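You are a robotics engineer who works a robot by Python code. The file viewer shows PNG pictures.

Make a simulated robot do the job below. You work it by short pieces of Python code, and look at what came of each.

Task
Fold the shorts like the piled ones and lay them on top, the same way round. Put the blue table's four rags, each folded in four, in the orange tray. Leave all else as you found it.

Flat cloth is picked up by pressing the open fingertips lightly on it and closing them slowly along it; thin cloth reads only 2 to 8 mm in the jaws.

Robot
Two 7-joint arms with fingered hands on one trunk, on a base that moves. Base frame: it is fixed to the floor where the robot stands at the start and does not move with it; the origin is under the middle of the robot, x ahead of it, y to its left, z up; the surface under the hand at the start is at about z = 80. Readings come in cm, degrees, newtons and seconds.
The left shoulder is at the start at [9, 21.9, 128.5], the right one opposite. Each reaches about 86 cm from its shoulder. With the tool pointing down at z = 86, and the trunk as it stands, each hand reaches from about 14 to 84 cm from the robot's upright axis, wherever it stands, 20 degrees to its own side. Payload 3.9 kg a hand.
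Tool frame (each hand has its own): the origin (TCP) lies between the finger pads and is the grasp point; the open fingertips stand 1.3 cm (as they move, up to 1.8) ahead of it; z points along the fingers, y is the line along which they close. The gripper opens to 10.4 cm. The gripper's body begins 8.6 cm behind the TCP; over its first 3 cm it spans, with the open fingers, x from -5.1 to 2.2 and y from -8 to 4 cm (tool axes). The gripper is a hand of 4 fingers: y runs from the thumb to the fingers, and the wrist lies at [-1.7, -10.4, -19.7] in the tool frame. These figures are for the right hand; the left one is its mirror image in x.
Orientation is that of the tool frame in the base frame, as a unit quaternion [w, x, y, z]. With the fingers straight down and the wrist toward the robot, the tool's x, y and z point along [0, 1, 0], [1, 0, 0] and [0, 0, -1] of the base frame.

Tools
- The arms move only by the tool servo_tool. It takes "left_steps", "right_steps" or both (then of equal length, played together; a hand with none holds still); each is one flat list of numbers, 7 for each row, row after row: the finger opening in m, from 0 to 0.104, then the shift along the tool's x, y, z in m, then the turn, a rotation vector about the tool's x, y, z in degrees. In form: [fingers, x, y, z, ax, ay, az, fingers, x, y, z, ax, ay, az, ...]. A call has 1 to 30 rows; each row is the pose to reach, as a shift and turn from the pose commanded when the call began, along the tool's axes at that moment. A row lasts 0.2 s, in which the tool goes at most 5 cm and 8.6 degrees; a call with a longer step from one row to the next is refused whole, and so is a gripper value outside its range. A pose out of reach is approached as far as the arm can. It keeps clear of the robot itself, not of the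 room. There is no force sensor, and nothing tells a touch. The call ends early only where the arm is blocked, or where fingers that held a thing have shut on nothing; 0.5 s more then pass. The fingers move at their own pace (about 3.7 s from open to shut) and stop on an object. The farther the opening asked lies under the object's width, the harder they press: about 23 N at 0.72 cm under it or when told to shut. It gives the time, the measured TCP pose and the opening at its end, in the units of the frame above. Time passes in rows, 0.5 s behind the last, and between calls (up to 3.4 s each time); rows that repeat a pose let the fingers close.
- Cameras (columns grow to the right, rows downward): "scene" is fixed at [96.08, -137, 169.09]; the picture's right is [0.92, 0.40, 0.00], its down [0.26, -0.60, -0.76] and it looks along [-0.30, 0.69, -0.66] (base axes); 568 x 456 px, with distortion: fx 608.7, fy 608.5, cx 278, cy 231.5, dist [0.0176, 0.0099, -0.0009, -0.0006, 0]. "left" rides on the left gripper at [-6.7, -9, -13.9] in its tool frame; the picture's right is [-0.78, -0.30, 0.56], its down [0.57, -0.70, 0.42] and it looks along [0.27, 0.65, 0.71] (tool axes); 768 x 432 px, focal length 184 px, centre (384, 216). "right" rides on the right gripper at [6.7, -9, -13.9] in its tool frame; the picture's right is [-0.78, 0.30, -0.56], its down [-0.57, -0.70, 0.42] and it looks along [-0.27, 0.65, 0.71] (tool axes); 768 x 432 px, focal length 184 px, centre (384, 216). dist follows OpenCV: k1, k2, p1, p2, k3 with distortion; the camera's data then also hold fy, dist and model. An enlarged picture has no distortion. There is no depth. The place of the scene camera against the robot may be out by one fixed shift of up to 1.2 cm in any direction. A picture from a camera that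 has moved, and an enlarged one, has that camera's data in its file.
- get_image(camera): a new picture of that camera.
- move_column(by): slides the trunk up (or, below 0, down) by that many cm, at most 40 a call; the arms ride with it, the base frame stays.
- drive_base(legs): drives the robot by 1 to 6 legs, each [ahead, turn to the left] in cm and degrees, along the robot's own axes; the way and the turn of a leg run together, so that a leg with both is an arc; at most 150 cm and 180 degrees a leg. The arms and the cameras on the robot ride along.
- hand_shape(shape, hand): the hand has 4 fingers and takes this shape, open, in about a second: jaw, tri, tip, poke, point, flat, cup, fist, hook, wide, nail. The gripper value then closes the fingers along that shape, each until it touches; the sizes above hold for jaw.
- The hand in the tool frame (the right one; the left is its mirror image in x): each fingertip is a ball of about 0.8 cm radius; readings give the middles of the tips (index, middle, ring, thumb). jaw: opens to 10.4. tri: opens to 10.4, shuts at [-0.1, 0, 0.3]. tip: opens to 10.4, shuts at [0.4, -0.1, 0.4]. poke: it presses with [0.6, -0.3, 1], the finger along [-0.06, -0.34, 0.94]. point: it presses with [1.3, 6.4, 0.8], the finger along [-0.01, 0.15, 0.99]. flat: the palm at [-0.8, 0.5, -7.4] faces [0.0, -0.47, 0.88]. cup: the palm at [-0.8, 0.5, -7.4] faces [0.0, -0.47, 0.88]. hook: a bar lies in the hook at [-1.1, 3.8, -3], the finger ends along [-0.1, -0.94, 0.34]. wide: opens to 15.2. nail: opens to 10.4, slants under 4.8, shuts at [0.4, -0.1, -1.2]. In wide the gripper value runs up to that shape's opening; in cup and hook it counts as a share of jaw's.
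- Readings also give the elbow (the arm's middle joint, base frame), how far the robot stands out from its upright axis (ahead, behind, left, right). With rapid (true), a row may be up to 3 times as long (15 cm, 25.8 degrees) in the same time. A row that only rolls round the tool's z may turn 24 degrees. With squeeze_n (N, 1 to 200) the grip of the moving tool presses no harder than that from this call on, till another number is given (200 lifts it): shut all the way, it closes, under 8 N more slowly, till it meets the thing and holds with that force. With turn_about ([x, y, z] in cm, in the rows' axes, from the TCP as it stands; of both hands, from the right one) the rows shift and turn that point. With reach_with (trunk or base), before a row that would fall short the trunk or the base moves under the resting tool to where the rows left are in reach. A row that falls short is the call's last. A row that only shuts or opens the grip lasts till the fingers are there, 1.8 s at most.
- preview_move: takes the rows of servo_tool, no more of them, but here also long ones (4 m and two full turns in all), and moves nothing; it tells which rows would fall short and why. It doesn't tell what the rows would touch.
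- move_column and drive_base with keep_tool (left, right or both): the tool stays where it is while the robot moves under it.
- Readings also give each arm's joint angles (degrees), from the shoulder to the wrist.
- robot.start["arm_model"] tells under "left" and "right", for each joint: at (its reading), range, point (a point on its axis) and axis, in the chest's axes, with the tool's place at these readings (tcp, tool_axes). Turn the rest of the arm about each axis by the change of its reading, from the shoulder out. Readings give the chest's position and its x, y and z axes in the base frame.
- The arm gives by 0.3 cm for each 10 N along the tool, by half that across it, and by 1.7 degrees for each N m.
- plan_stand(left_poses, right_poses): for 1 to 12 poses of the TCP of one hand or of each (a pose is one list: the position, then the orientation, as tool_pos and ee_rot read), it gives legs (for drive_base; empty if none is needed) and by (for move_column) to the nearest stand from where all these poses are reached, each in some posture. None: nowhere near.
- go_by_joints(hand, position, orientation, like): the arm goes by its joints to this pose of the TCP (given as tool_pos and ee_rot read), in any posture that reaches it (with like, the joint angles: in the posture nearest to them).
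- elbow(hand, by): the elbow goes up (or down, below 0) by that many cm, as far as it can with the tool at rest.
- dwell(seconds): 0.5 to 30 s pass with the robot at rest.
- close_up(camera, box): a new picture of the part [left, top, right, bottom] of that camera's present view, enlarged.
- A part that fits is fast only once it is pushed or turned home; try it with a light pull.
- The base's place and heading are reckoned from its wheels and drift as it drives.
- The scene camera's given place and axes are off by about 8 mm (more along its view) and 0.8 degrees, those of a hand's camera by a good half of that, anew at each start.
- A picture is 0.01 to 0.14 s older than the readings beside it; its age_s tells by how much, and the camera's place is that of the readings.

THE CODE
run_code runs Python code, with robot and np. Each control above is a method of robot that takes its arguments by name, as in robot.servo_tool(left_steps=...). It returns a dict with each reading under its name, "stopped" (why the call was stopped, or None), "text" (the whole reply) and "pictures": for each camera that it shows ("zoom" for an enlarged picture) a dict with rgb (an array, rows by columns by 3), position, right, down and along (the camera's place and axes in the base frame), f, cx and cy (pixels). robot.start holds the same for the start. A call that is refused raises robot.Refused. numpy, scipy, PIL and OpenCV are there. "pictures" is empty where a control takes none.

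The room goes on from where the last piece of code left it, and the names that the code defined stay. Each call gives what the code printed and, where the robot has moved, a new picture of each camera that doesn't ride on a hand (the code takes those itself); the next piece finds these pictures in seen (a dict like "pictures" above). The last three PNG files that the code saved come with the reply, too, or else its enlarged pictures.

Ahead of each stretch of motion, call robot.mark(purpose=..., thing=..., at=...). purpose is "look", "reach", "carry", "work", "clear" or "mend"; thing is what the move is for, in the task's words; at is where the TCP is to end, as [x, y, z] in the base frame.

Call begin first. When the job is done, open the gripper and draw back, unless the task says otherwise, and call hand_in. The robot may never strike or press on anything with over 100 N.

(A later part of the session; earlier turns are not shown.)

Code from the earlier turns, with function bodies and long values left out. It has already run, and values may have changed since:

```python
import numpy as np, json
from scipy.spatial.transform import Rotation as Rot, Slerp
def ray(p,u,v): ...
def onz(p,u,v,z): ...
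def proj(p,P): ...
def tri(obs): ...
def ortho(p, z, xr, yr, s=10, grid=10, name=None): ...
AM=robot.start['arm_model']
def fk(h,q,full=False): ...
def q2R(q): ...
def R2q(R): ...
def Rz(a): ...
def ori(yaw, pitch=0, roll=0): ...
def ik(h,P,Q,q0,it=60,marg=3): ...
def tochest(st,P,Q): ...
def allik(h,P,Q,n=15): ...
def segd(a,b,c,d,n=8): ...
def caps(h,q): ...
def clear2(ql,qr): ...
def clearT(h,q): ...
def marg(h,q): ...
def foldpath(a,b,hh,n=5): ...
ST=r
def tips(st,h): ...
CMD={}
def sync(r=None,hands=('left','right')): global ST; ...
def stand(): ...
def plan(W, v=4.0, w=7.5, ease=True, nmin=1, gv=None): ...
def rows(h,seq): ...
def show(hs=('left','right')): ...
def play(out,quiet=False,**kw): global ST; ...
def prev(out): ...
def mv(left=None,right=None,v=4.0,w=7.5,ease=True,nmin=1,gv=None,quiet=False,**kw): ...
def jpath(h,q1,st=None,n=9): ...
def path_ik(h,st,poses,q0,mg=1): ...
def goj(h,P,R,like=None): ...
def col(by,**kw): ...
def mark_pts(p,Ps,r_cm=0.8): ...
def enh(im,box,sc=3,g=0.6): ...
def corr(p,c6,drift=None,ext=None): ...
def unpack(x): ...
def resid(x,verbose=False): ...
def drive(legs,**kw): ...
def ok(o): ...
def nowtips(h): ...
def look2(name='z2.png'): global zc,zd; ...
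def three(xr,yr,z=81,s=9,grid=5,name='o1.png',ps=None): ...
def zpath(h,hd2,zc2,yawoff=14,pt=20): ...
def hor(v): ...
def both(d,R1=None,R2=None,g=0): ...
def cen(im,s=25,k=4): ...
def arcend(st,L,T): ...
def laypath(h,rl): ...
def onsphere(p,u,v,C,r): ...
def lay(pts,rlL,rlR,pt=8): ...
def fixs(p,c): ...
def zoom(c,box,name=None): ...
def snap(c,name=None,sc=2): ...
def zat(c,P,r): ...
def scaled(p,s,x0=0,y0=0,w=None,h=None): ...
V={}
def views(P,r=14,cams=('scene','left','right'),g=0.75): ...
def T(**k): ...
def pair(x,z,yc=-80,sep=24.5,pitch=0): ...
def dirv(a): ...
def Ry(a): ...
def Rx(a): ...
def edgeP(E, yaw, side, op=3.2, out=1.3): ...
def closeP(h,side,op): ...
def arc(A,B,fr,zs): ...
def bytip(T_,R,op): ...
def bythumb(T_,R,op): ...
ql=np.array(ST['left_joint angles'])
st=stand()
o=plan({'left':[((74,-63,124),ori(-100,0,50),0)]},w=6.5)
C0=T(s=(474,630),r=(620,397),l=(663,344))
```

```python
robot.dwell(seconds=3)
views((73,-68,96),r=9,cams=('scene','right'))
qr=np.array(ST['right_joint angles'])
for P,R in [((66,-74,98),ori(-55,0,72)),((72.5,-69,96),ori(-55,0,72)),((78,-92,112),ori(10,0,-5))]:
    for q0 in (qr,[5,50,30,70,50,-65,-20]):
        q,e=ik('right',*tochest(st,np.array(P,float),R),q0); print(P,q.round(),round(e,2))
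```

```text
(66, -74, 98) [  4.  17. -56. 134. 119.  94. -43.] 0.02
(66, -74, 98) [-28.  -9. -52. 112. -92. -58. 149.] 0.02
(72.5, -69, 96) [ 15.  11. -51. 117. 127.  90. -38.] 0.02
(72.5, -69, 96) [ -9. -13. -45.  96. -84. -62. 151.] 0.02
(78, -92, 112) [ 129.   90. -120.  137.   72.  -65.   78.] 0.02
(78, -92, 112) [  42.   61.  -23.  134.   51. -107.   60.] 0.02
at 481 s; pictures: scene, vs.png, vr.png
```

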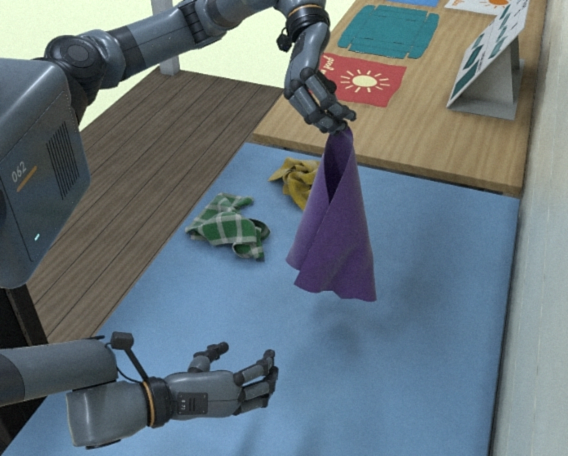

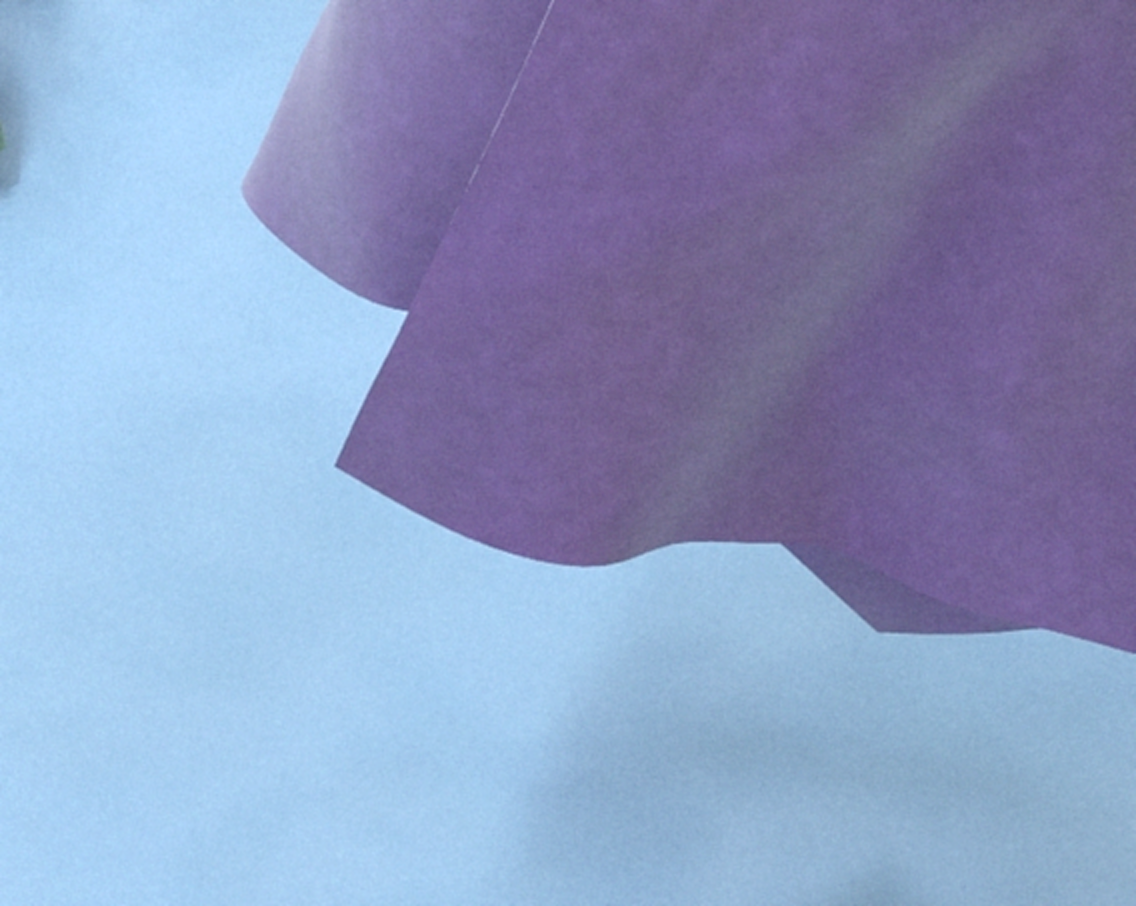

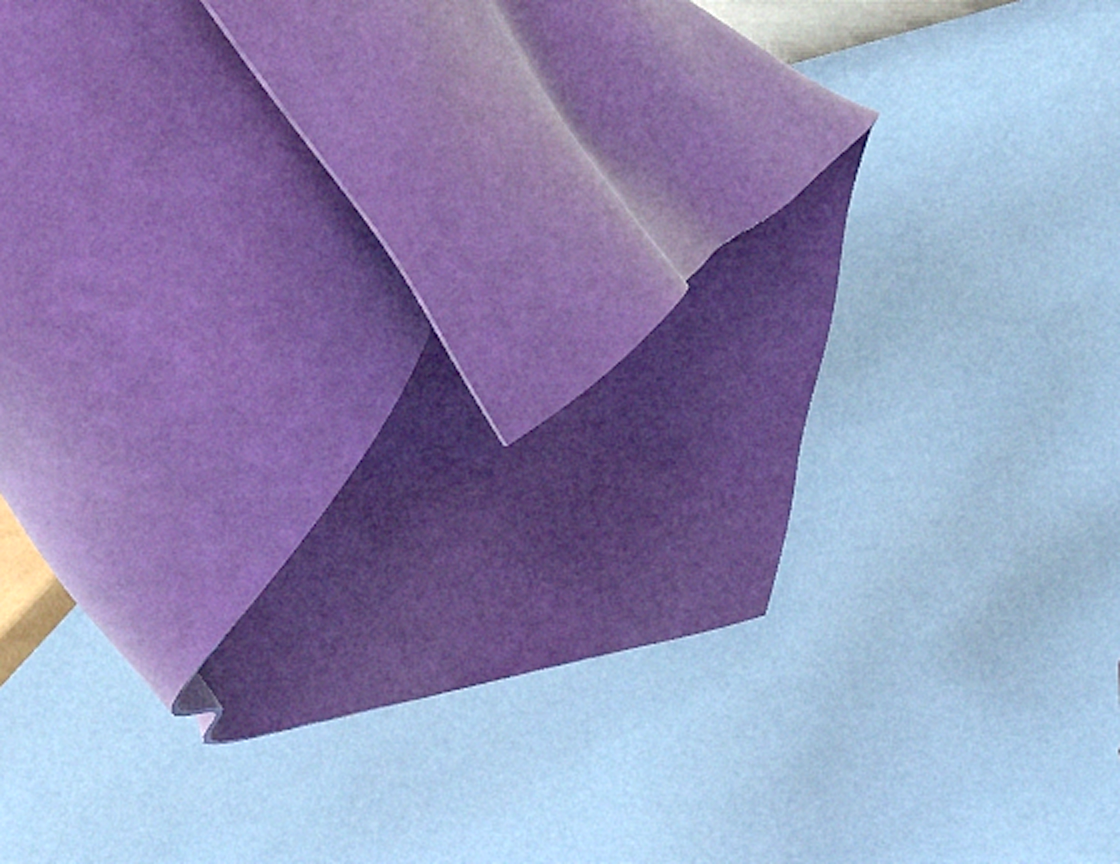

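```python
C0=T(s=(335,465),r=(506,446))
C1=T(s=(640,557),r=(688,286))
Ca=T(s=(243,188),r=(174,712))
Cb=T(s=(878,631),r=(766,614))
views(C0,r=9,cams=('left',))
def track(h,W,q0=None,stn=None,n=5):
    stn=stn or stand(); q=np.array(ST[h+'_joint angles']) if q0 is None else np.array(q0,float)
    P0,R0=CMD[h][0],CMD[h][1]
    for w in W:
        P1,R1=np.array(w[0],float),w[1]; sl=Slerp([0,1],Rot.from_matrix([R0,R1])); em=0
        for t in np.linspace(0,1,n+1)[1:]:
            q,e=ik(h,*tochest(stn,P0+(P1-P0)*t,sl(t).as_matrix()),q,it=25); em=max(em,e)
        print(h,P1.round(0),q.round().astype(int),round(em,1)); P0,R0=P1,R1
track('right',[((66,-75,98),ori(-40,0,72)),((72.5,-69,96),ori(-40,0,72)),((82,-80,104),ori(-15,0,40)),((90,-92,112),ori(10,0,-5)),((64,-97,95),ori(10,0,-5)),((78,-94,83),ori(10,0,-5))])
track('left',[((80,-63,118),ori(-90,0,55)),((85,-64,112),ori(-85,0,60)),((59,-69,95),ori(-85,0,60)),((73,-66,83),ori(-85,0,10))])
```

```text
[ 70.4 -70.6  96.7] [0.01 0.01]
[ 74.7 -69.4  95.5] [0.02 0.02]
[ 66.4 -64.7  95.8] [0.03 0.03]
[ 75.7 -59.2  84.5] [0.1 0.1]
right [ 66. -75.  98.] [ 31  43 -66 141 149  98 -23] 2.4
right [ 72. -69.  96.] [  1  11 -40 124 134  64 -52] 0.0
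right [ 82. -80. 104.] [  19  -20    7  125  161   89 -144] 11.8
right [ 90. -92. 112.] [  48    9    9  102  161  111 -169] 7.5
right [ 64. -97.  95.] [   0    9   -9  141  161  112 -169] 7.8
right [ 78. -94.  83.] [  -4    2   -3  119  161   78 -169] 5.9
left [ 80. -63. 118.] [ 54  63 -32 119  86 -49 -63] 0.0
left [ 85. -64. 112.] [ 51  54 -41 114  65 -41 -58] 0.0
left [ 59. -69.  95.] [ 45  87 -91 141 -53 -22  42] 0.0
left [ 73. -66.  83.] [  94   46 -133   90    9   25   52] 0.0
at 481 s; pictures: vl.png
```

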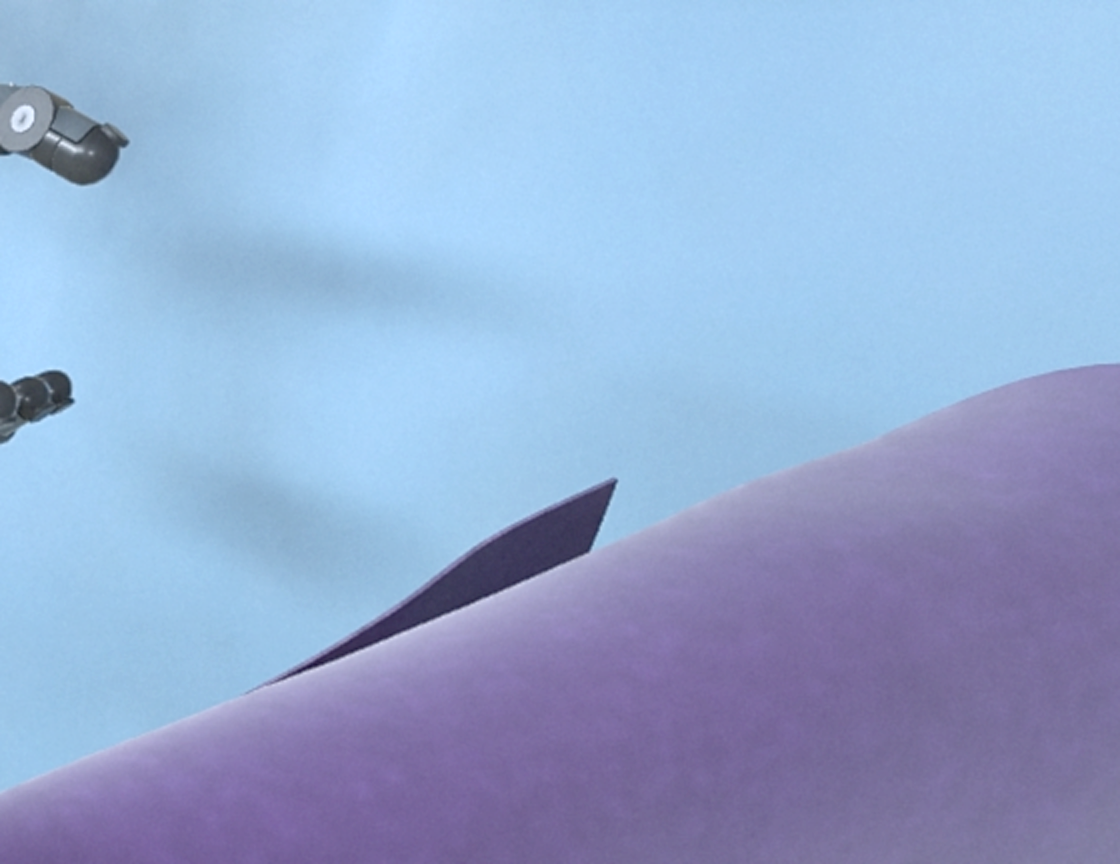

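```python
def pv(W,v=4.0):
    o=plan(W,v=v); N=len(next(iter(o.values()))); idx=np.unique(np.linspace(0,N-1,min(N,30)).round().astype(int))
    r=robot.preview_move(**{h+'_steps':rows(h,[o[h][i] for i in idx]) for h in o}); print(r['text'][:900]); return r
for yw in (-15,-30):
    W=[((77,-78,99),ori(yw,0,68),5),((82,-71,97),ori(yw,0,68),5),((86,-82,104),ori(-5,3,35),0),((90,-92,112),ori(15,10,0),0),((64,-97,95),ori(15,-10,0),0),((78,-94,83),ori(15,0,0),0)]
    r=pv({'right':W})
    track('right',W)
print(r.keys())
```

```text
right hand would fall short: row 5, 6, 7, 8, 9, 10, 11, 12, 13, 14, 15, 16, 17, 18, 19, 20, 21, 22, 23, 24, 25, 26, 27, 28, 29, 30 (row 5: joint 5 at its end (1 is at the shoulder); short by 7.7 cm and 2.0 degrees; another posture of the arm reaches the last pose; with reach_with the robot looks for a place from which the rows are in reach)
right fingertips at the last pose, as now bent (base frame): [[81.2, -92.1, 82.7], [81.7, -94.1, 82.7], [82.3, -96.2, 83.1], [74.2, -95.0, 82.8]]
right [ 77. -78.  99.] [ 113   61 -138  132  161   63   34] 4.3
right [ 82. -71.  97.] [  90   63 -109  116  161   50   17] 7.0
right [ 86. -82. 104.] [ 128   61 -144  111  161   12   25] 6.3
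right [ 90. -92. 112.] [ 107   87 -106  120   61  -49   71] 7.6
right [ 64. -97.  95.] [ 123   88 -144  141   71  -46   74] 6.6
right [ 78. -94.  83.] [ 59  80 -98 123  16 -47  97] 4.3
right hand would fall short: row 2, 4, 5, 6, 7, 8, 9, 10, 11, 12, 13, 14, 15, 16, 17, 18, 19, 20, 21, 22, 23, 24, 25, 26, 27, 28, 29, 30 (row 2: joint 3, 4 at its end (1 is at the shoulder); short by 1.6 cm and 5.0 degrees; another posture of the arm reaches the last pose; with reach_with the robot looks for a place from which the rows are in reach)
right fingertips at the last pose, as now bent (base frame): [[81.2, -92.1, 82.7], [81.7, -94.1, 82.7], [82.3, -96.2, 83.1], [74.2, -95.0, 82.8]]
right [ 77. -78.  99.] [  9  49 -32 134 161  66 -41] 5.2
right [ 82. -71.  97.] [  6   9 -20 115 161  48 -76] 5.6
right [ 86. -82. 104.] [  38  -20   26  112  161   96 -169] 6.1
right [ 90. -92. 112.] [  40    6    9  112  161  101 -169] 8.8
right [ 64. -97.  95.] [   1    7   -8  141  161  112 -169] 10.0
right [ 78. -94.  83.] [  -5    1   -3  119  161   76 -169] 7.9
dict_keys(['stopped', 'text', 'right hand would fall short', 'right fingertips at the last pose, as now bent (base frame)', 'pictures'])
at 481 s; pictures: scene
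```

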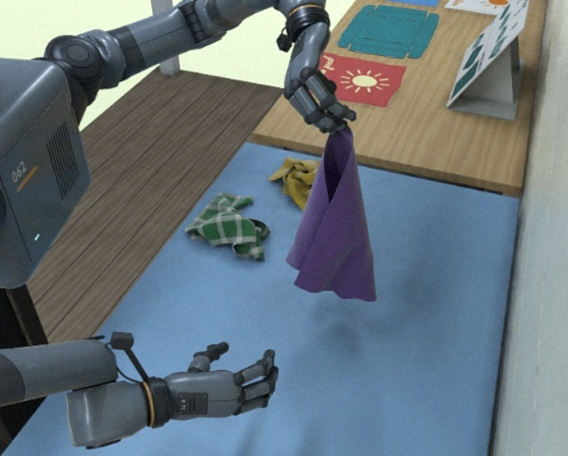

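```python
lo=np.array(AM['right']['range'])[:,0]; hi=np.array(AM['right']['range'])[:,1]
rng=np.random.default_rng(0)
def sols(h,P,R,n=60,stn=None):
    out=[]
    for k in range(n):
        q,e=ik(h,*tochest(stn or stand(),np.array(P,float),R),rng.uniform(lo*0.8,hi*0.8),it=50)
        if e<0.1 and all(np.abs(q-x).max()>12 for x in out): out.append(q)
    return sorted(out,key=lambda q:(q[5]>0,q[1]))
for yw,rl in ((-25,68),(-45,68),(-25,50)):
    print(yw,rl)
    for q in sols('right',(82,-71,97),ori(yw,0,rl)):
        P_,Q_,pts,_=fk('right',q,True); print(q.round().astype(int),int(np.minimum(q-lo,hi-q).min()),(Rz(st[2])@pts[3]+[st[0],st[1],st[3]]).round())
```

```text
-25 68
[  0  -7 -26 107 -27 -40  97] 16 [  36. -100.   92.]
[  3   3 -30 107 -29 -42 109] 26 [  39. -104.   92.]
[  9  15 -37 107 -29 -45 125] 36 [  43. -109.   93.]
[ 17  29 -46 108 -28 -49 141] 31 [  49. -113.   96.]
[ 101   44 -136  112  -11  -65 -136] 10 [  65. -106.  129.]
[  79   53 -113  111  -17  -63 -157] 15 [  64. -113.  121.]
-45 68
[  1 -12 -31  98 -62 -50 129] 11 [ 36. -98.  93.]
[ 13   9 -43 100 -48 -65 143] 28 [  44. -105.   93.]
[ 113   24 -141  114   24  -79 -125] 5 [ 63. -96. 132.]
[  97   35 -127  112   13  -86 -140] 20 [  66. -102.  126.]
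[  75   42 -106  110   -1  -89 -160] 12 [  65. -108.  117.]
[  0 -10 -20 115 138  52 -75] 13 [ 36. -99.  92.]
[ 10   6 -27 115 143  64 -61] 20 [  43. -105.   92.]
[ 101   32 -113  105 -156   83   25] 8 [  65. -100.  129.]
-25 50
[  8  -9 -26 107 -27 -63  85] 13 [ 40. -98.  93.]
[ 16  12 -36 109 -18 -68 105] 34 [  47. -106.   94.]
[ 114   41 -140  116   12  -54 -151] 7 [  63. -104.  135.]
[ 43  45 -65 114  -1 -70 144] 28 [  59. -115.  106.]
[  99   50 -125  117   10  -59 -167] 4 [  65. -109.  129.]
[ 122   32 -131  107 -146   49   17] 16 [ 61. -98. 138.]
[ 100   49 -107  109 -151   58   -8] 13 [  65. -108.  130.]
[  62   53  -66  111 -160   67  -39] 3 [  63. -115.  116.]
[  82   54  -88  110 -155   63  -23] 8 [  65. -112.  123.]
at 481 s; pictures: none, as the robot has not moved
```

```python
Pq=np.array((76,-82,101.)); Rq=ori(-25,0,66)
qq,e=ik('right',*tochest(st,Pq,Rq),[12,22,-40,110,-29,-47,130]); print(qq.round(),e)
jpath('right',qq,n=13)
track('right',[((83,-70,97),ori(-25,0,68)),((87,-82,104),ori(-5,3,35)),((90,-92,112),ori(15,10,0)),((64,-97,95),ori(15,-10,0)),((78,-94,83),ori(15,0,0))],q0=qq)
track('left',[((82,-62,124),ori(-65,0,50)),((83,-63,112),ori(-70,0,55)),((60,-69,95),ori(-70,0,45)),((73,-66,83),ori(-70,0,10))])
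```

```text
[ -7.  31. -31. 134. -19. -51. 118.] 0.003702107141777455
[ 70. -88.  98.] [  53. -127.  131.] [ 0.3  0.9 -0.3]
[ 65. -83.  97.] [  56. -125.  129.] [ 0.   0.9 -0.3]
[ 59. -79.  96.] [  58. -124.  127.] [-0.2  0.9 -0.3]
[ 54. -76.  95.] [  59. -123.  124.] [-0.4  0.9 -0.3]
[ 50. -73.  95.] [  60. -122.  120.] [-0.6  0.8 -0.3]
[ 47. -71.  96.] [  60. -122.  116.] [-0.6  0.7 -0.3]
[ 45. -68.  97.] [  59. -121.  112.] [-0.6  0.7 -0.3]
[ 46. -66.  99.] [  57. -121.  108.] [-0.6  0.7 -0.4]
[ 50. -64. 100.] [  54. -120.  104.] [-0.4  0.8 -0.4]
[ 55. -64. 102.] [  51. -120.  101.] [-0.2  0.9 -0.4]
[ 62. -67. 103.] [  47. -120.   98.] [ 0.   0.9 -0.4]
[ 70. -73. 103.] [  43. -119.   96.] [ 0.3  0.9 -0.4]
[ 76. -82. 101.] [  38. -119.   95.] [ 0.6  0.7 -0.4]
right [ 83. -70.  97.] [  6   3 -30 104 -29 -42 111] 0.0
right [ 87. -82. 104.] [ 26  36 -21 117  26 -75  75] 0.0
right [ 90. -92. 112.] [ 45  66 -29 116  48 -78  51] 0.0
right [ 64. -97.  95.] [  -3  -20   -9  141  -25 -112  -11] 1.3
right [ 78. -94.  83.] [ -3  14 -14 117   2 -75  19] 0.0
left [ 82. -62. 124.] [ 74  63 -46 116  66 -59 -24] 0.0
left [ 83. -63. 112.] [ 58  61 -53 120  45 -44 -23] 0.0
left [ 60. -69.  95.] [ -40  -20  -42  141  -12  -85 -114] 11.8
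left [ 73. -66.  83.] [ 20  19 -25 102  50 -79 -51] 0.0
at 481 s; pictures: none, as the robot has not moved
```

```python
robot.mark(purpose='work',thing='purple rag',at=[82,-62,124])
mv(left=[((82,-62,124),ori(-67,0,50),0)],v=1.6,w=5)
robot.mark(purpose='reach',thing='purple rag',at=[83,-70,97])
qq,e=ik('right',*tochest(st,np.array((77,-79,100.)),Rq),[10,35,-45,125,-25,-50,135]); print(qq.round(),e)
goj('right',(77,-79,100),Rq,like=qq); print(ST['right_elbow'])
views((83,-70,97),r=10,cams=('scene','right'))
```

```text
left [81.82, -62.03, 124.03] err [-0.18 -0.03  0.03] rot 0.4 gap 0.04 q [74, 64, -46, 116, 68, -57, -26] tipz [123.28 124.61 126.26 124.35]
[ -0.  32. -36. 128. -23. -52. 125.] 0.0046418008408382885
right [77.06, -78.97, 100.0] err [0. 0. 0.] rot 0.0 gap 5.96 q [5, 42, -41, 129, -23, -54, 137] tipz [100.84  98.82  96.95  99.9 ]
[44.6, -121.3, 98.13]
at 488 s; pictures: scene, vs.png, vr.png
```

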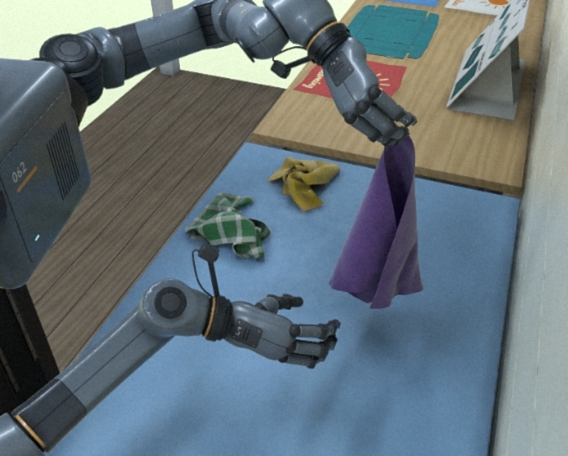

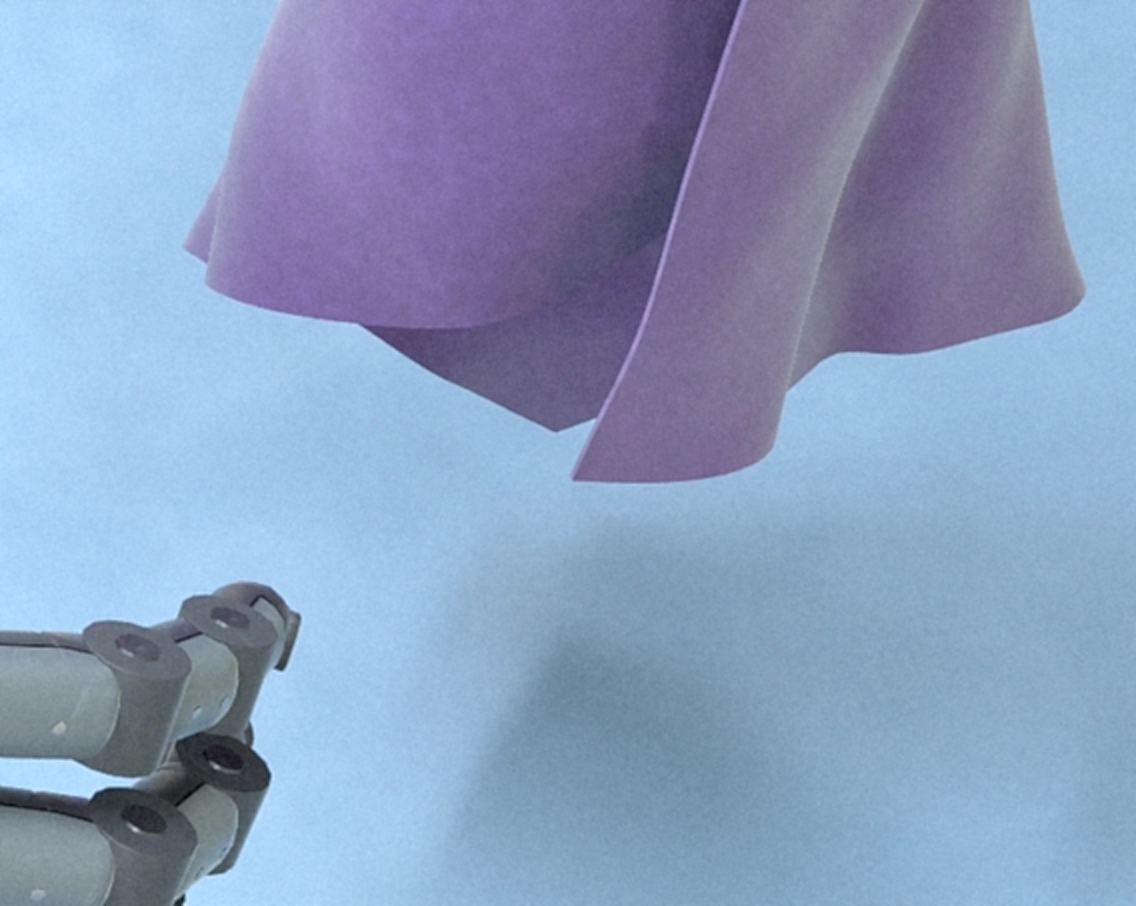

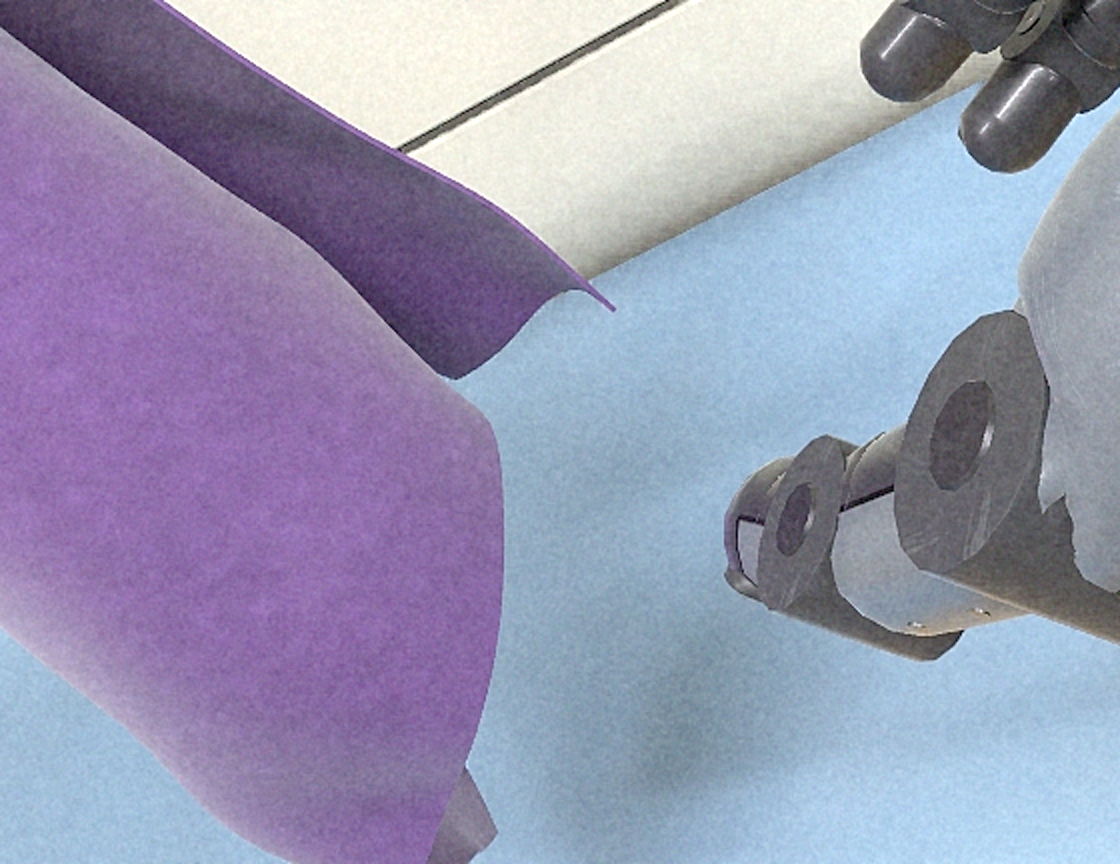

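```python
C0=T(s=(574,479),r=(614,309))
C1=T(s=(770,452),r=(570,289))
up=np.array((82.,-62,124))-C0; up/=np.linalg.norm(up)
d=C1-C0; d/=np.linalg.norm(d); print(d,up)
PP=C0+1.8*d+1.9*up
Rq=ori(-36,0,70); PT_=PP-Rq[:,2]*0.3; print(PT_)
W=[(PT_-Rq[:,2]*5,Rq,4.2),(PT_,Rq,4.2)]
o=plan({'right':W},v=2.0)
if ok(o):
    play(o)
    views(PP,r=6,cams=('scene','right'))
```

```text
[ 83.6 -70.8  96.6] [0.13 0.13]
[ 86.4 -68.2  95.7] [0.31 0.31]
[ 0.71033503  0.65952412 -0.24587004] [-0.05525897  0.3051694   0.95069347]
[ 84.60017053 -69.25441319  98.07258025]
right [84.54, -69.27, 98.07] err [-0.06 -0.02 -0.  ] rot 0.3 gap 4.28 q [21, 19, -46, 99, -37, -58, 147] tipz [98.76 96.85 94.98 97.98]
at 490 s; pictures: scene, vs.png, vr.png
```

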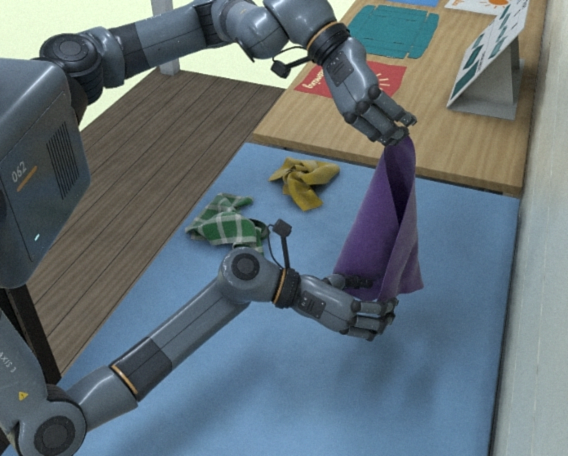

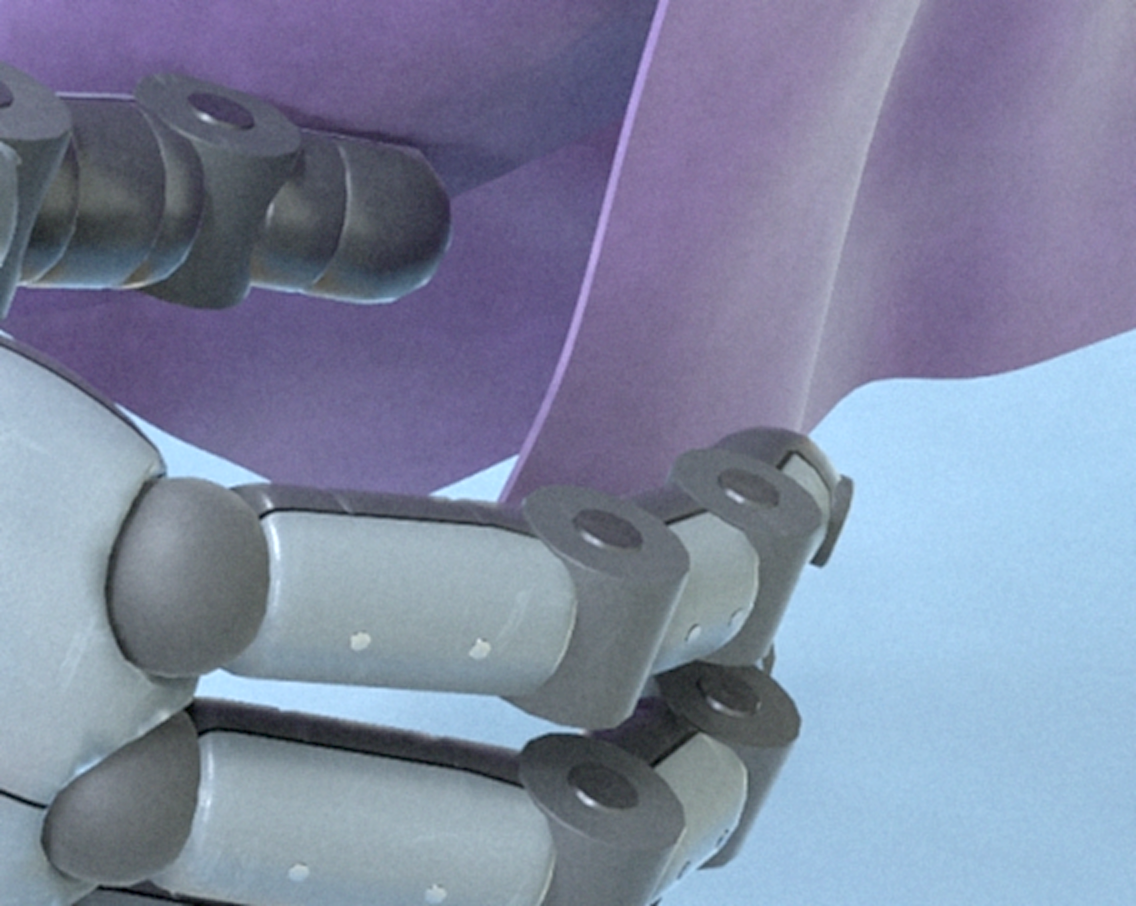

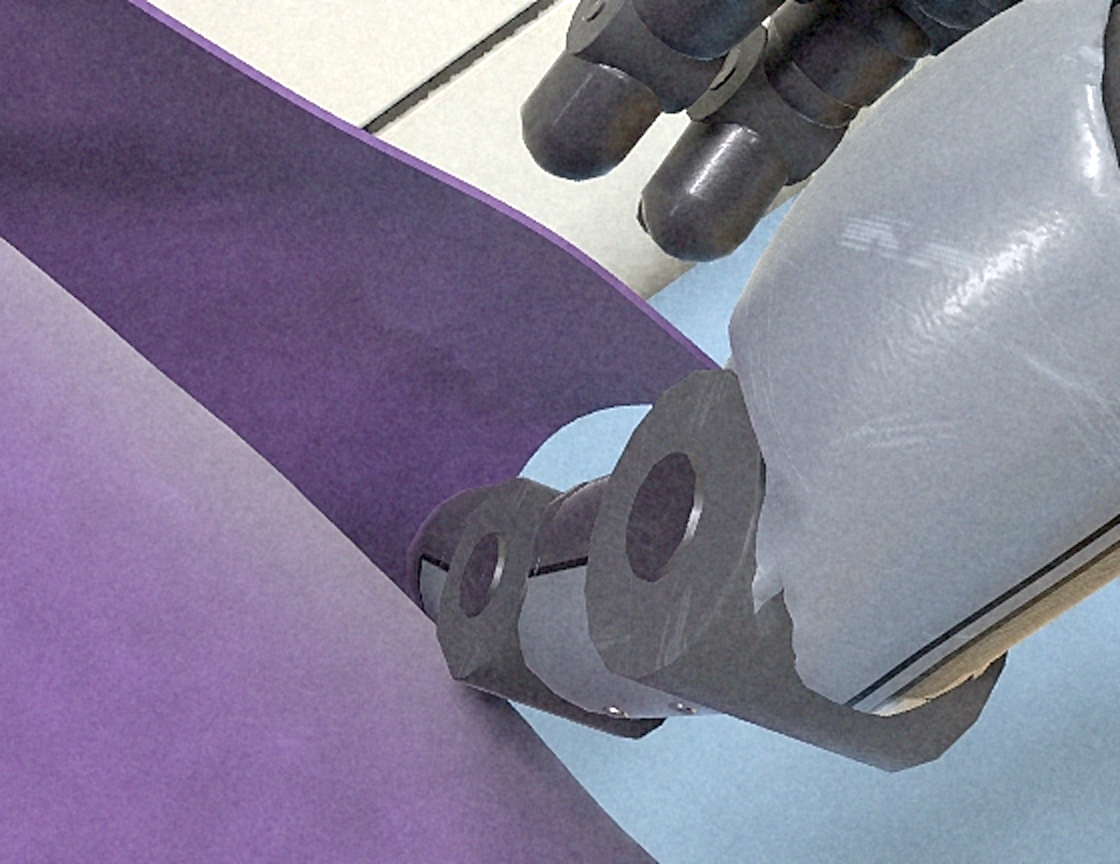

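```python
def edge3(pa,ptsa,pb,polyb):
    pb_=np.array(polyb,float); t=np.linspace(0,len(pb_)-1,200); B=np.c_[np.interp(t,np.arange(len(pb_)),pb_[:,0]),np.interp(t,np.arange(len(pb_)),pb_[:,1])]
    out=[]
    for u,v in ptsa:
        rs=[tri([(pa,u,v),(pb,b[0],b[1])]) for b in B]; k=int(np.argmin([r[1][0] for r in rs])); out.append((rs[k][0],rs[k][1][0]))
    return out
def intool(h,X): return (np.array(X)-CMD[h][0])@CMD[h][1]
for X,e in edge3(V['r'],[(370,135),(500,205),(600,268),(715,368)],V['s'],[(662,0),(610,200),(572,345),(510,495),(480,560)]): print(X.round(1),round(e,2),intool('right',X).round(1))
```

```text
[ 84.8 -69.1 101.8] 0.01 [ 3.6  0.1 -1. ]
[ 84.8 -69.7 100.2] 0.0 [ 1.9  0.4 -0.9]
[ 84.6 -70.1  98.9] 0.0 [ 0.5  0.5 -0.9]
[ 84.2 -70.4  97.1] 0.15 [-1.3  0.3 -0.7]
at 490 s; pictures: none, as the robot has not moved
```

```python
P,R,_=CMD['right']
mv(right=[(P+R[:,2]*0.5+R[:,1]*0.2,None,0),(None,None,0)],v=0.25,gv=0.45,ease=False)
robot.mark(purpose='work',thing='purple rag',at=[89,-90,113])
WL=[((82,-62.5,121),ori(-69,0,52),0)]
WR=[((86,-76,100),ori(-22,0,55),0)]
mv(left=WL,right=WR,v=2.5)
views(CMD['right'][0],r=7,cams=('scene','right'))
```

```text
right [84.96, -69.04, 97.89] err [-0.08 -0.05 -0.01] rot 0.2 gap 0.32 q [22, 19, -46, 98, -37, -58, 147] tipz [98.38 96.77 95.11 97.78]
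left [81.9, -62.54, 121.08] err [-0.1  -0.04  0.08] rot 0.3 gap 0.04 q [70, 65, -49, 119, 64, -52, -26] tipz [120.33 121.69 123.37 121.4 ]
right [85.96, -75.99, 99.97] err [-0.04  0.01 -0.03] rot 0.3 gap 0.28 q [24, 39, -40, 114, 0, -58, 121] tipz [100.33  98.9   97.56  99.91]
at 497 s; pictures: scene, vs.png, vr.png
```

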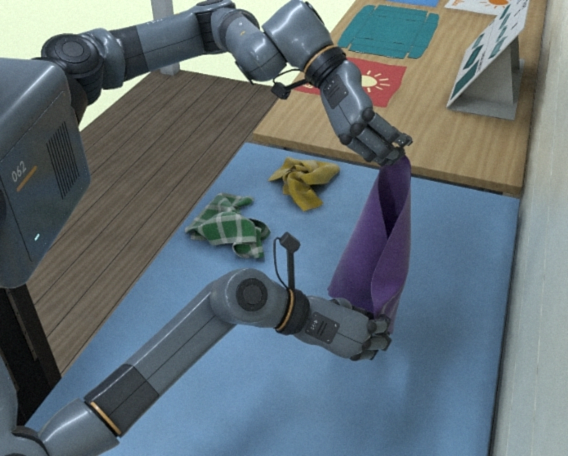

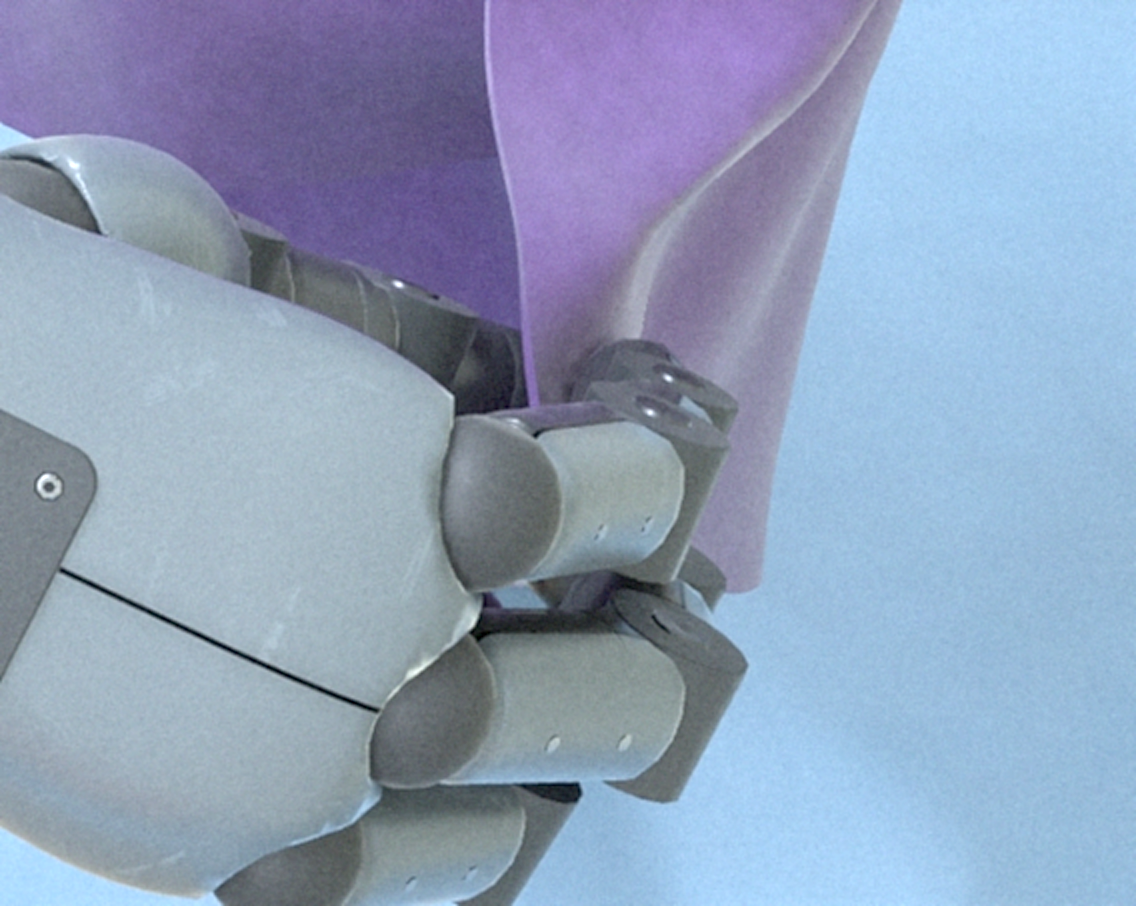

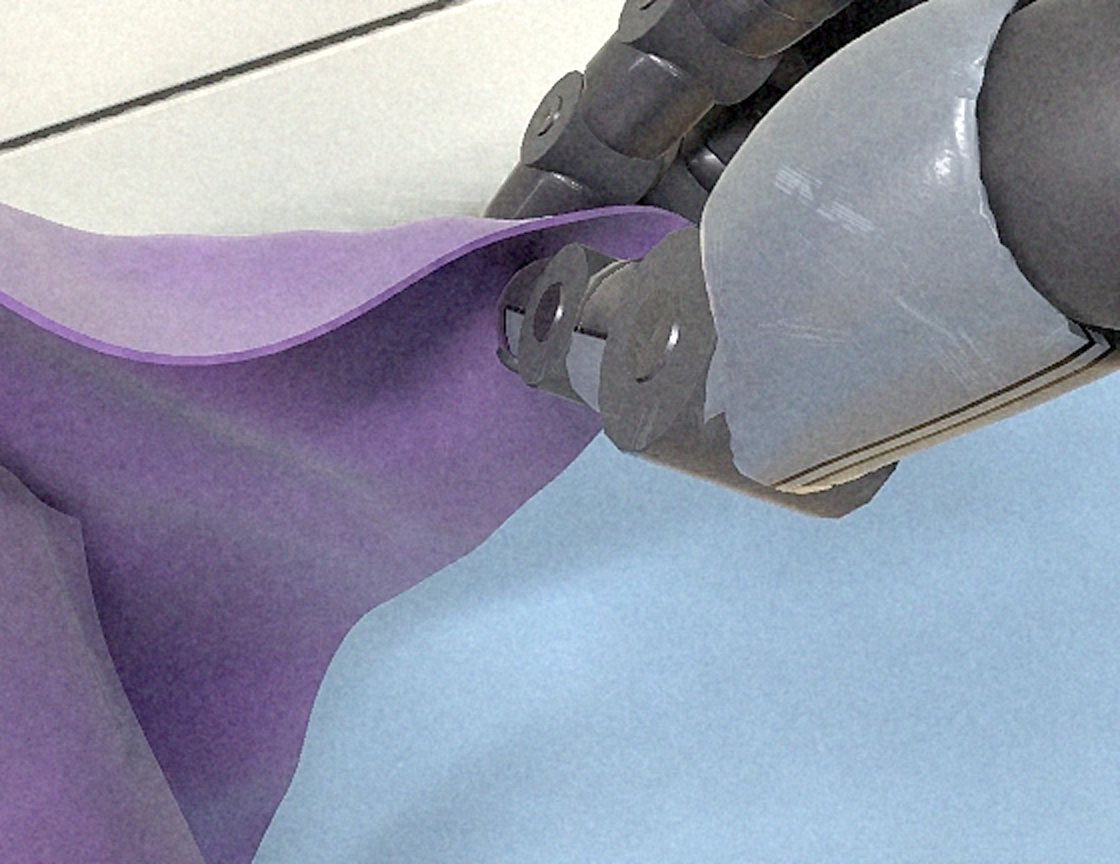

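```python
TH=15; U=dirv(TH); Vv=dirv(TH+90)
Lh=np.array((82,-63,114.)); Rh=Lh-25.8*Vv
WL=[((82,-63,121),ori(-70,0,55),0),(Lh,ori(-72,0,62),0)]
WR=[((87.5,-84,109.5),ori(-2,3,28),0),(Rh,ori(15,8,0),0)]
o=plan({'left':WL,'right':WR},v=2.5,w=6)
print([round(np.linalg.norm(a[0]-b[0]),1) for a,b in zip(o['left'],o['right'])])
if ok(o):
    play(o); robot.dwell(seconds=0.6)
    views((85,-75,100),r=22,cams=('scene','right','left'))
```

```text
[np.float64(25.0), np.float64(24.5), np.float64(24.2), np.float64(24.0), np.float64(24.1), np.float64(24.4), np.float64(24.7), np.float64(24.9), np.float64(25.0), np.float64(25.1), np.float64(25.4), np.float64(25.7), np.float64(25.8)]
left [81.84, -63.07, 114.08] err [-0.16 -0.07  0.08] rot 0.3 gap 0.04 q [56, 64, -52, 124, 39, -40, -23] tipz [113.31 114.86 116.67 114.38]
right [88.64, -87.97, 113.99] err [-0.04 -0.05 -0.01] rot 0.3 gap 0.28 q [57, 66, -39, 116, 52, -82, 57] tipz [113.86 113.71 114.1  113.98]
at 503 s; pictures: scene, vs.png, vr.png, vl.png
```

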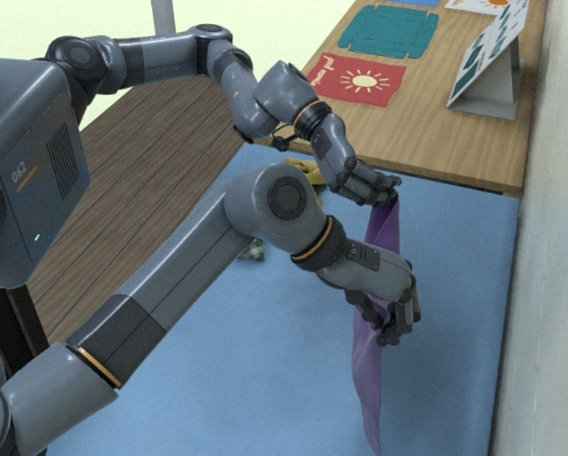

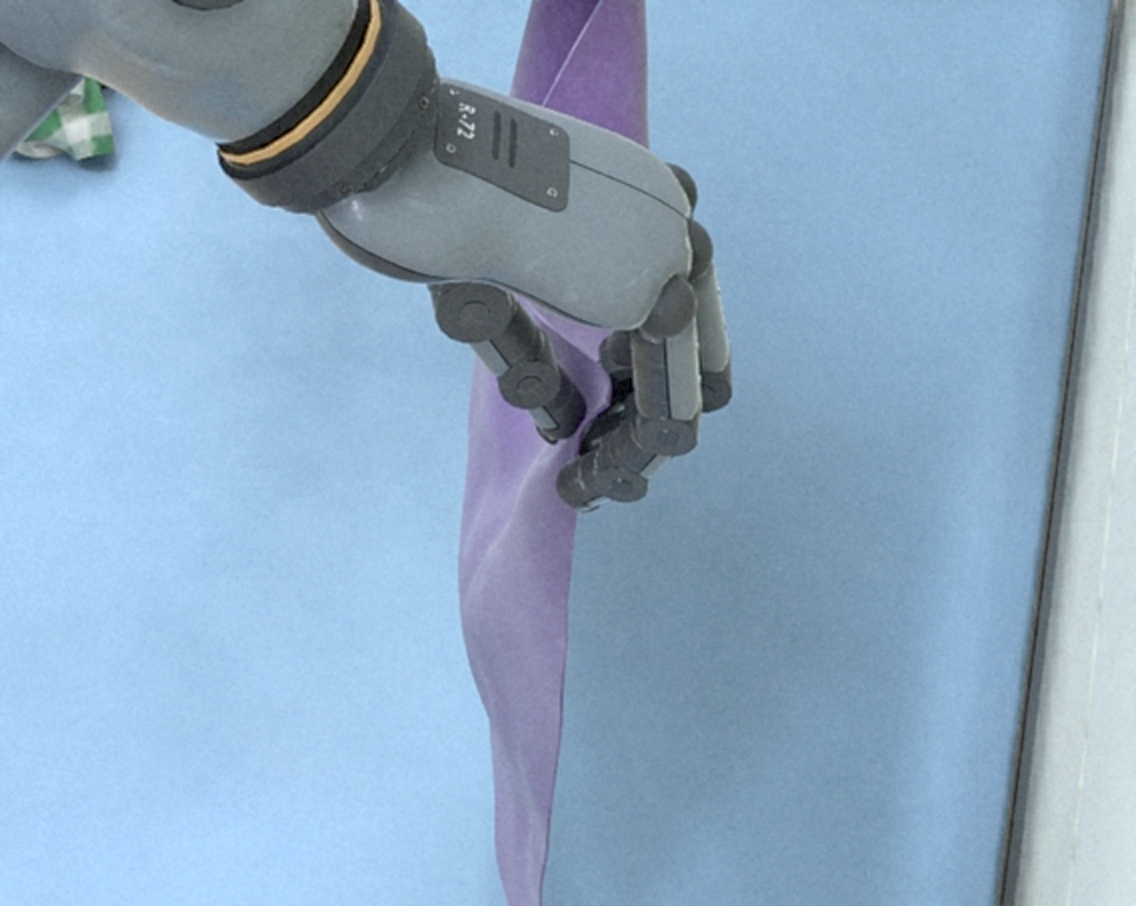

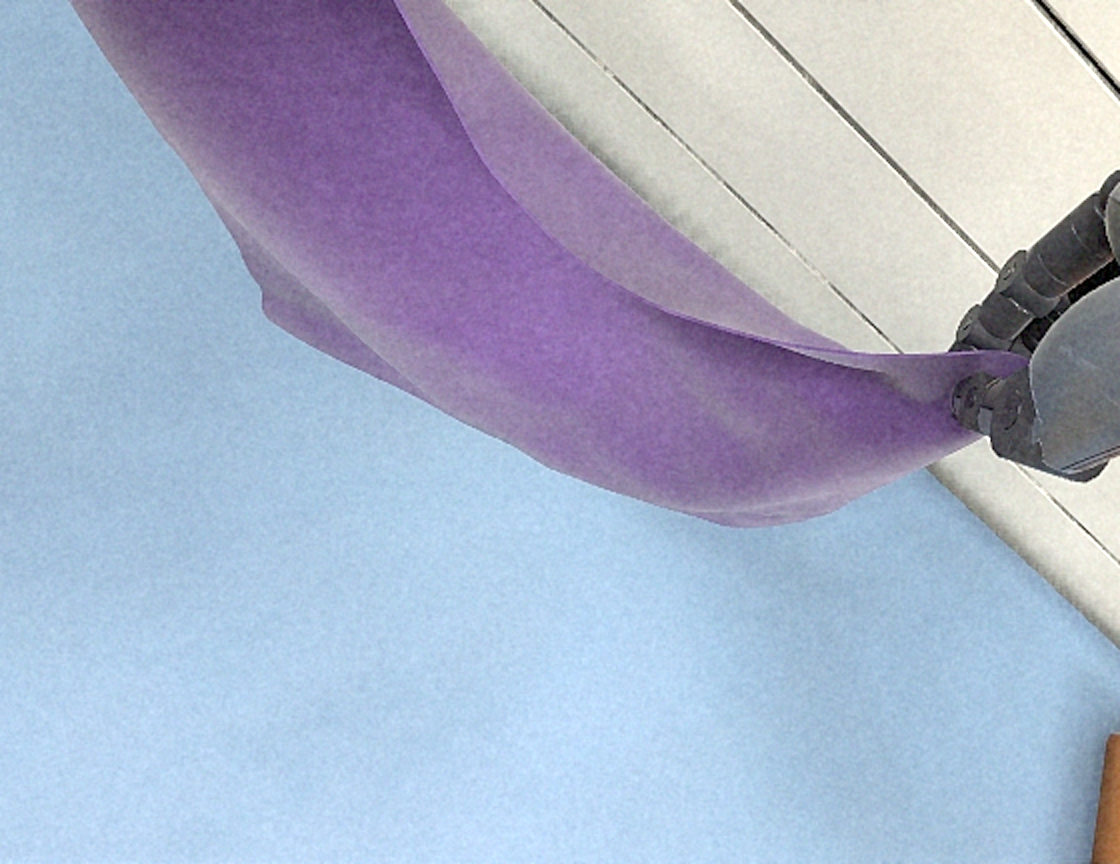

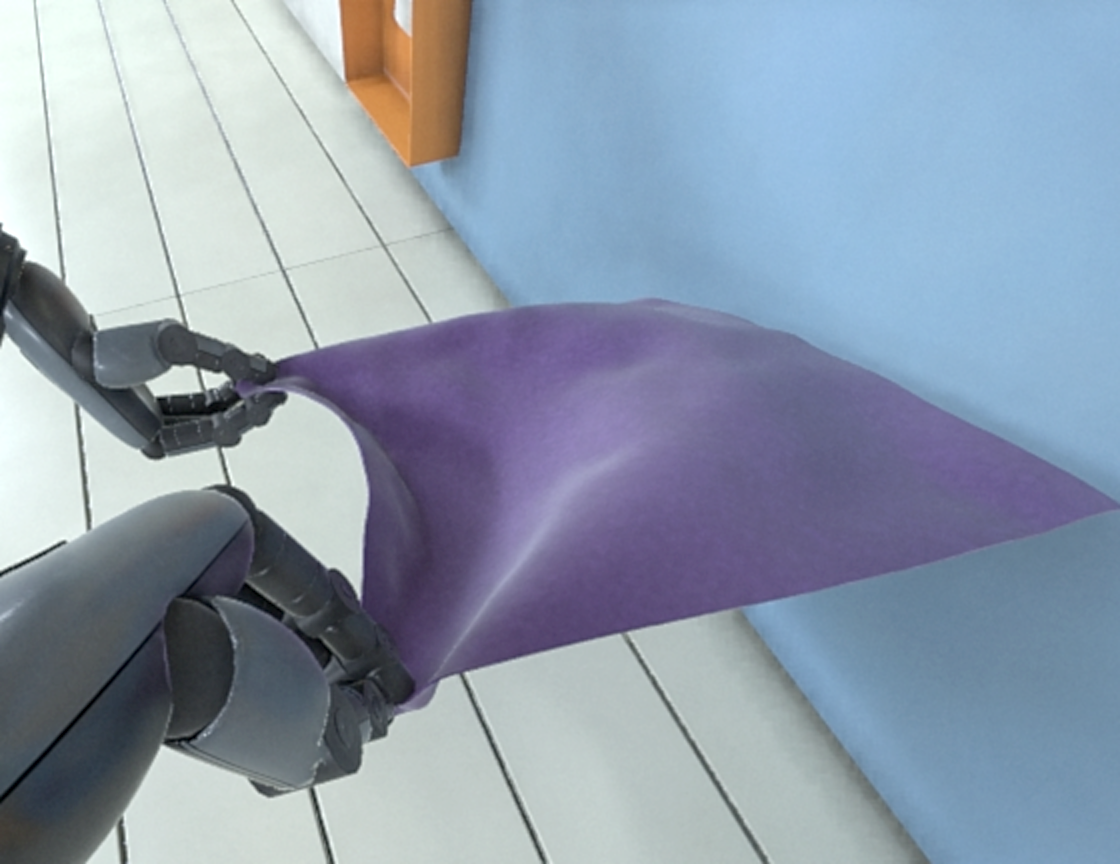

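```python
M0=(Lh+Rh)/2; M0[2]=0
def LR(u,z,sep=26.8,v=0): 
    c=M0+u*U+v*Vv+np.array([0,0,z]); return c+Vv*sep/2,c-Vv*sep/2
WL=[];WR=[]
for u,z,rl,pr in [(5.5,113.5,64,10),(2,110.8,66,6),(-4,108,66,2),(-10,102.3,62,-2),(-16,93.5,55,-6)]:
    a,b=LR(u,z); WL.append((a,ori(-72,0,rl),0)); WR.append((b,ori(15,pr,0),0))
o=plan({'left':WL,'right':WR},v=[1.5,1.8,2,2,2])
track('left',WL)
if ok(o):
    play(o); 
    views((82,-77,85),r=20,cams=('scene','right','left'))
```

```text
left [ 87. -61. 114.] [ 59  59 -54 112  40 -35 -29] 0.0
left [ 84. -62. 111.] [ 49  60 -51 119  29 -36 -25] 0.0
left [ 78. -64. 108.] [ 39  63 -50 130  17 -38 -19] 0.0
left [ 72. -65. 102.] [ 29  65 -53 136   6 -38 -12] 0.0
left [ 66. -67.  94.] [ 20  65 -61 137  -7 -36  -4] 0.0
left [66.26, -66.73, 93.55] err [-0.16 -0.07  0.05] rot 0.2 gap 0.04 q [13, 61, -55, 138, -3, -37, -14] tipz [92.79 94.22 95.94 93.86]
right [73.33, -92.56, 93.5] err [-0.02 -0.02  0.  ] rot 0.2 gap 0.28 q [26, 77, -44, 139, 40, -74, 71] tipz [93.17 92.97 93.51 93.5 ]
at 508 s; pictures: scene, vs.png, vr.png, vl.png
```

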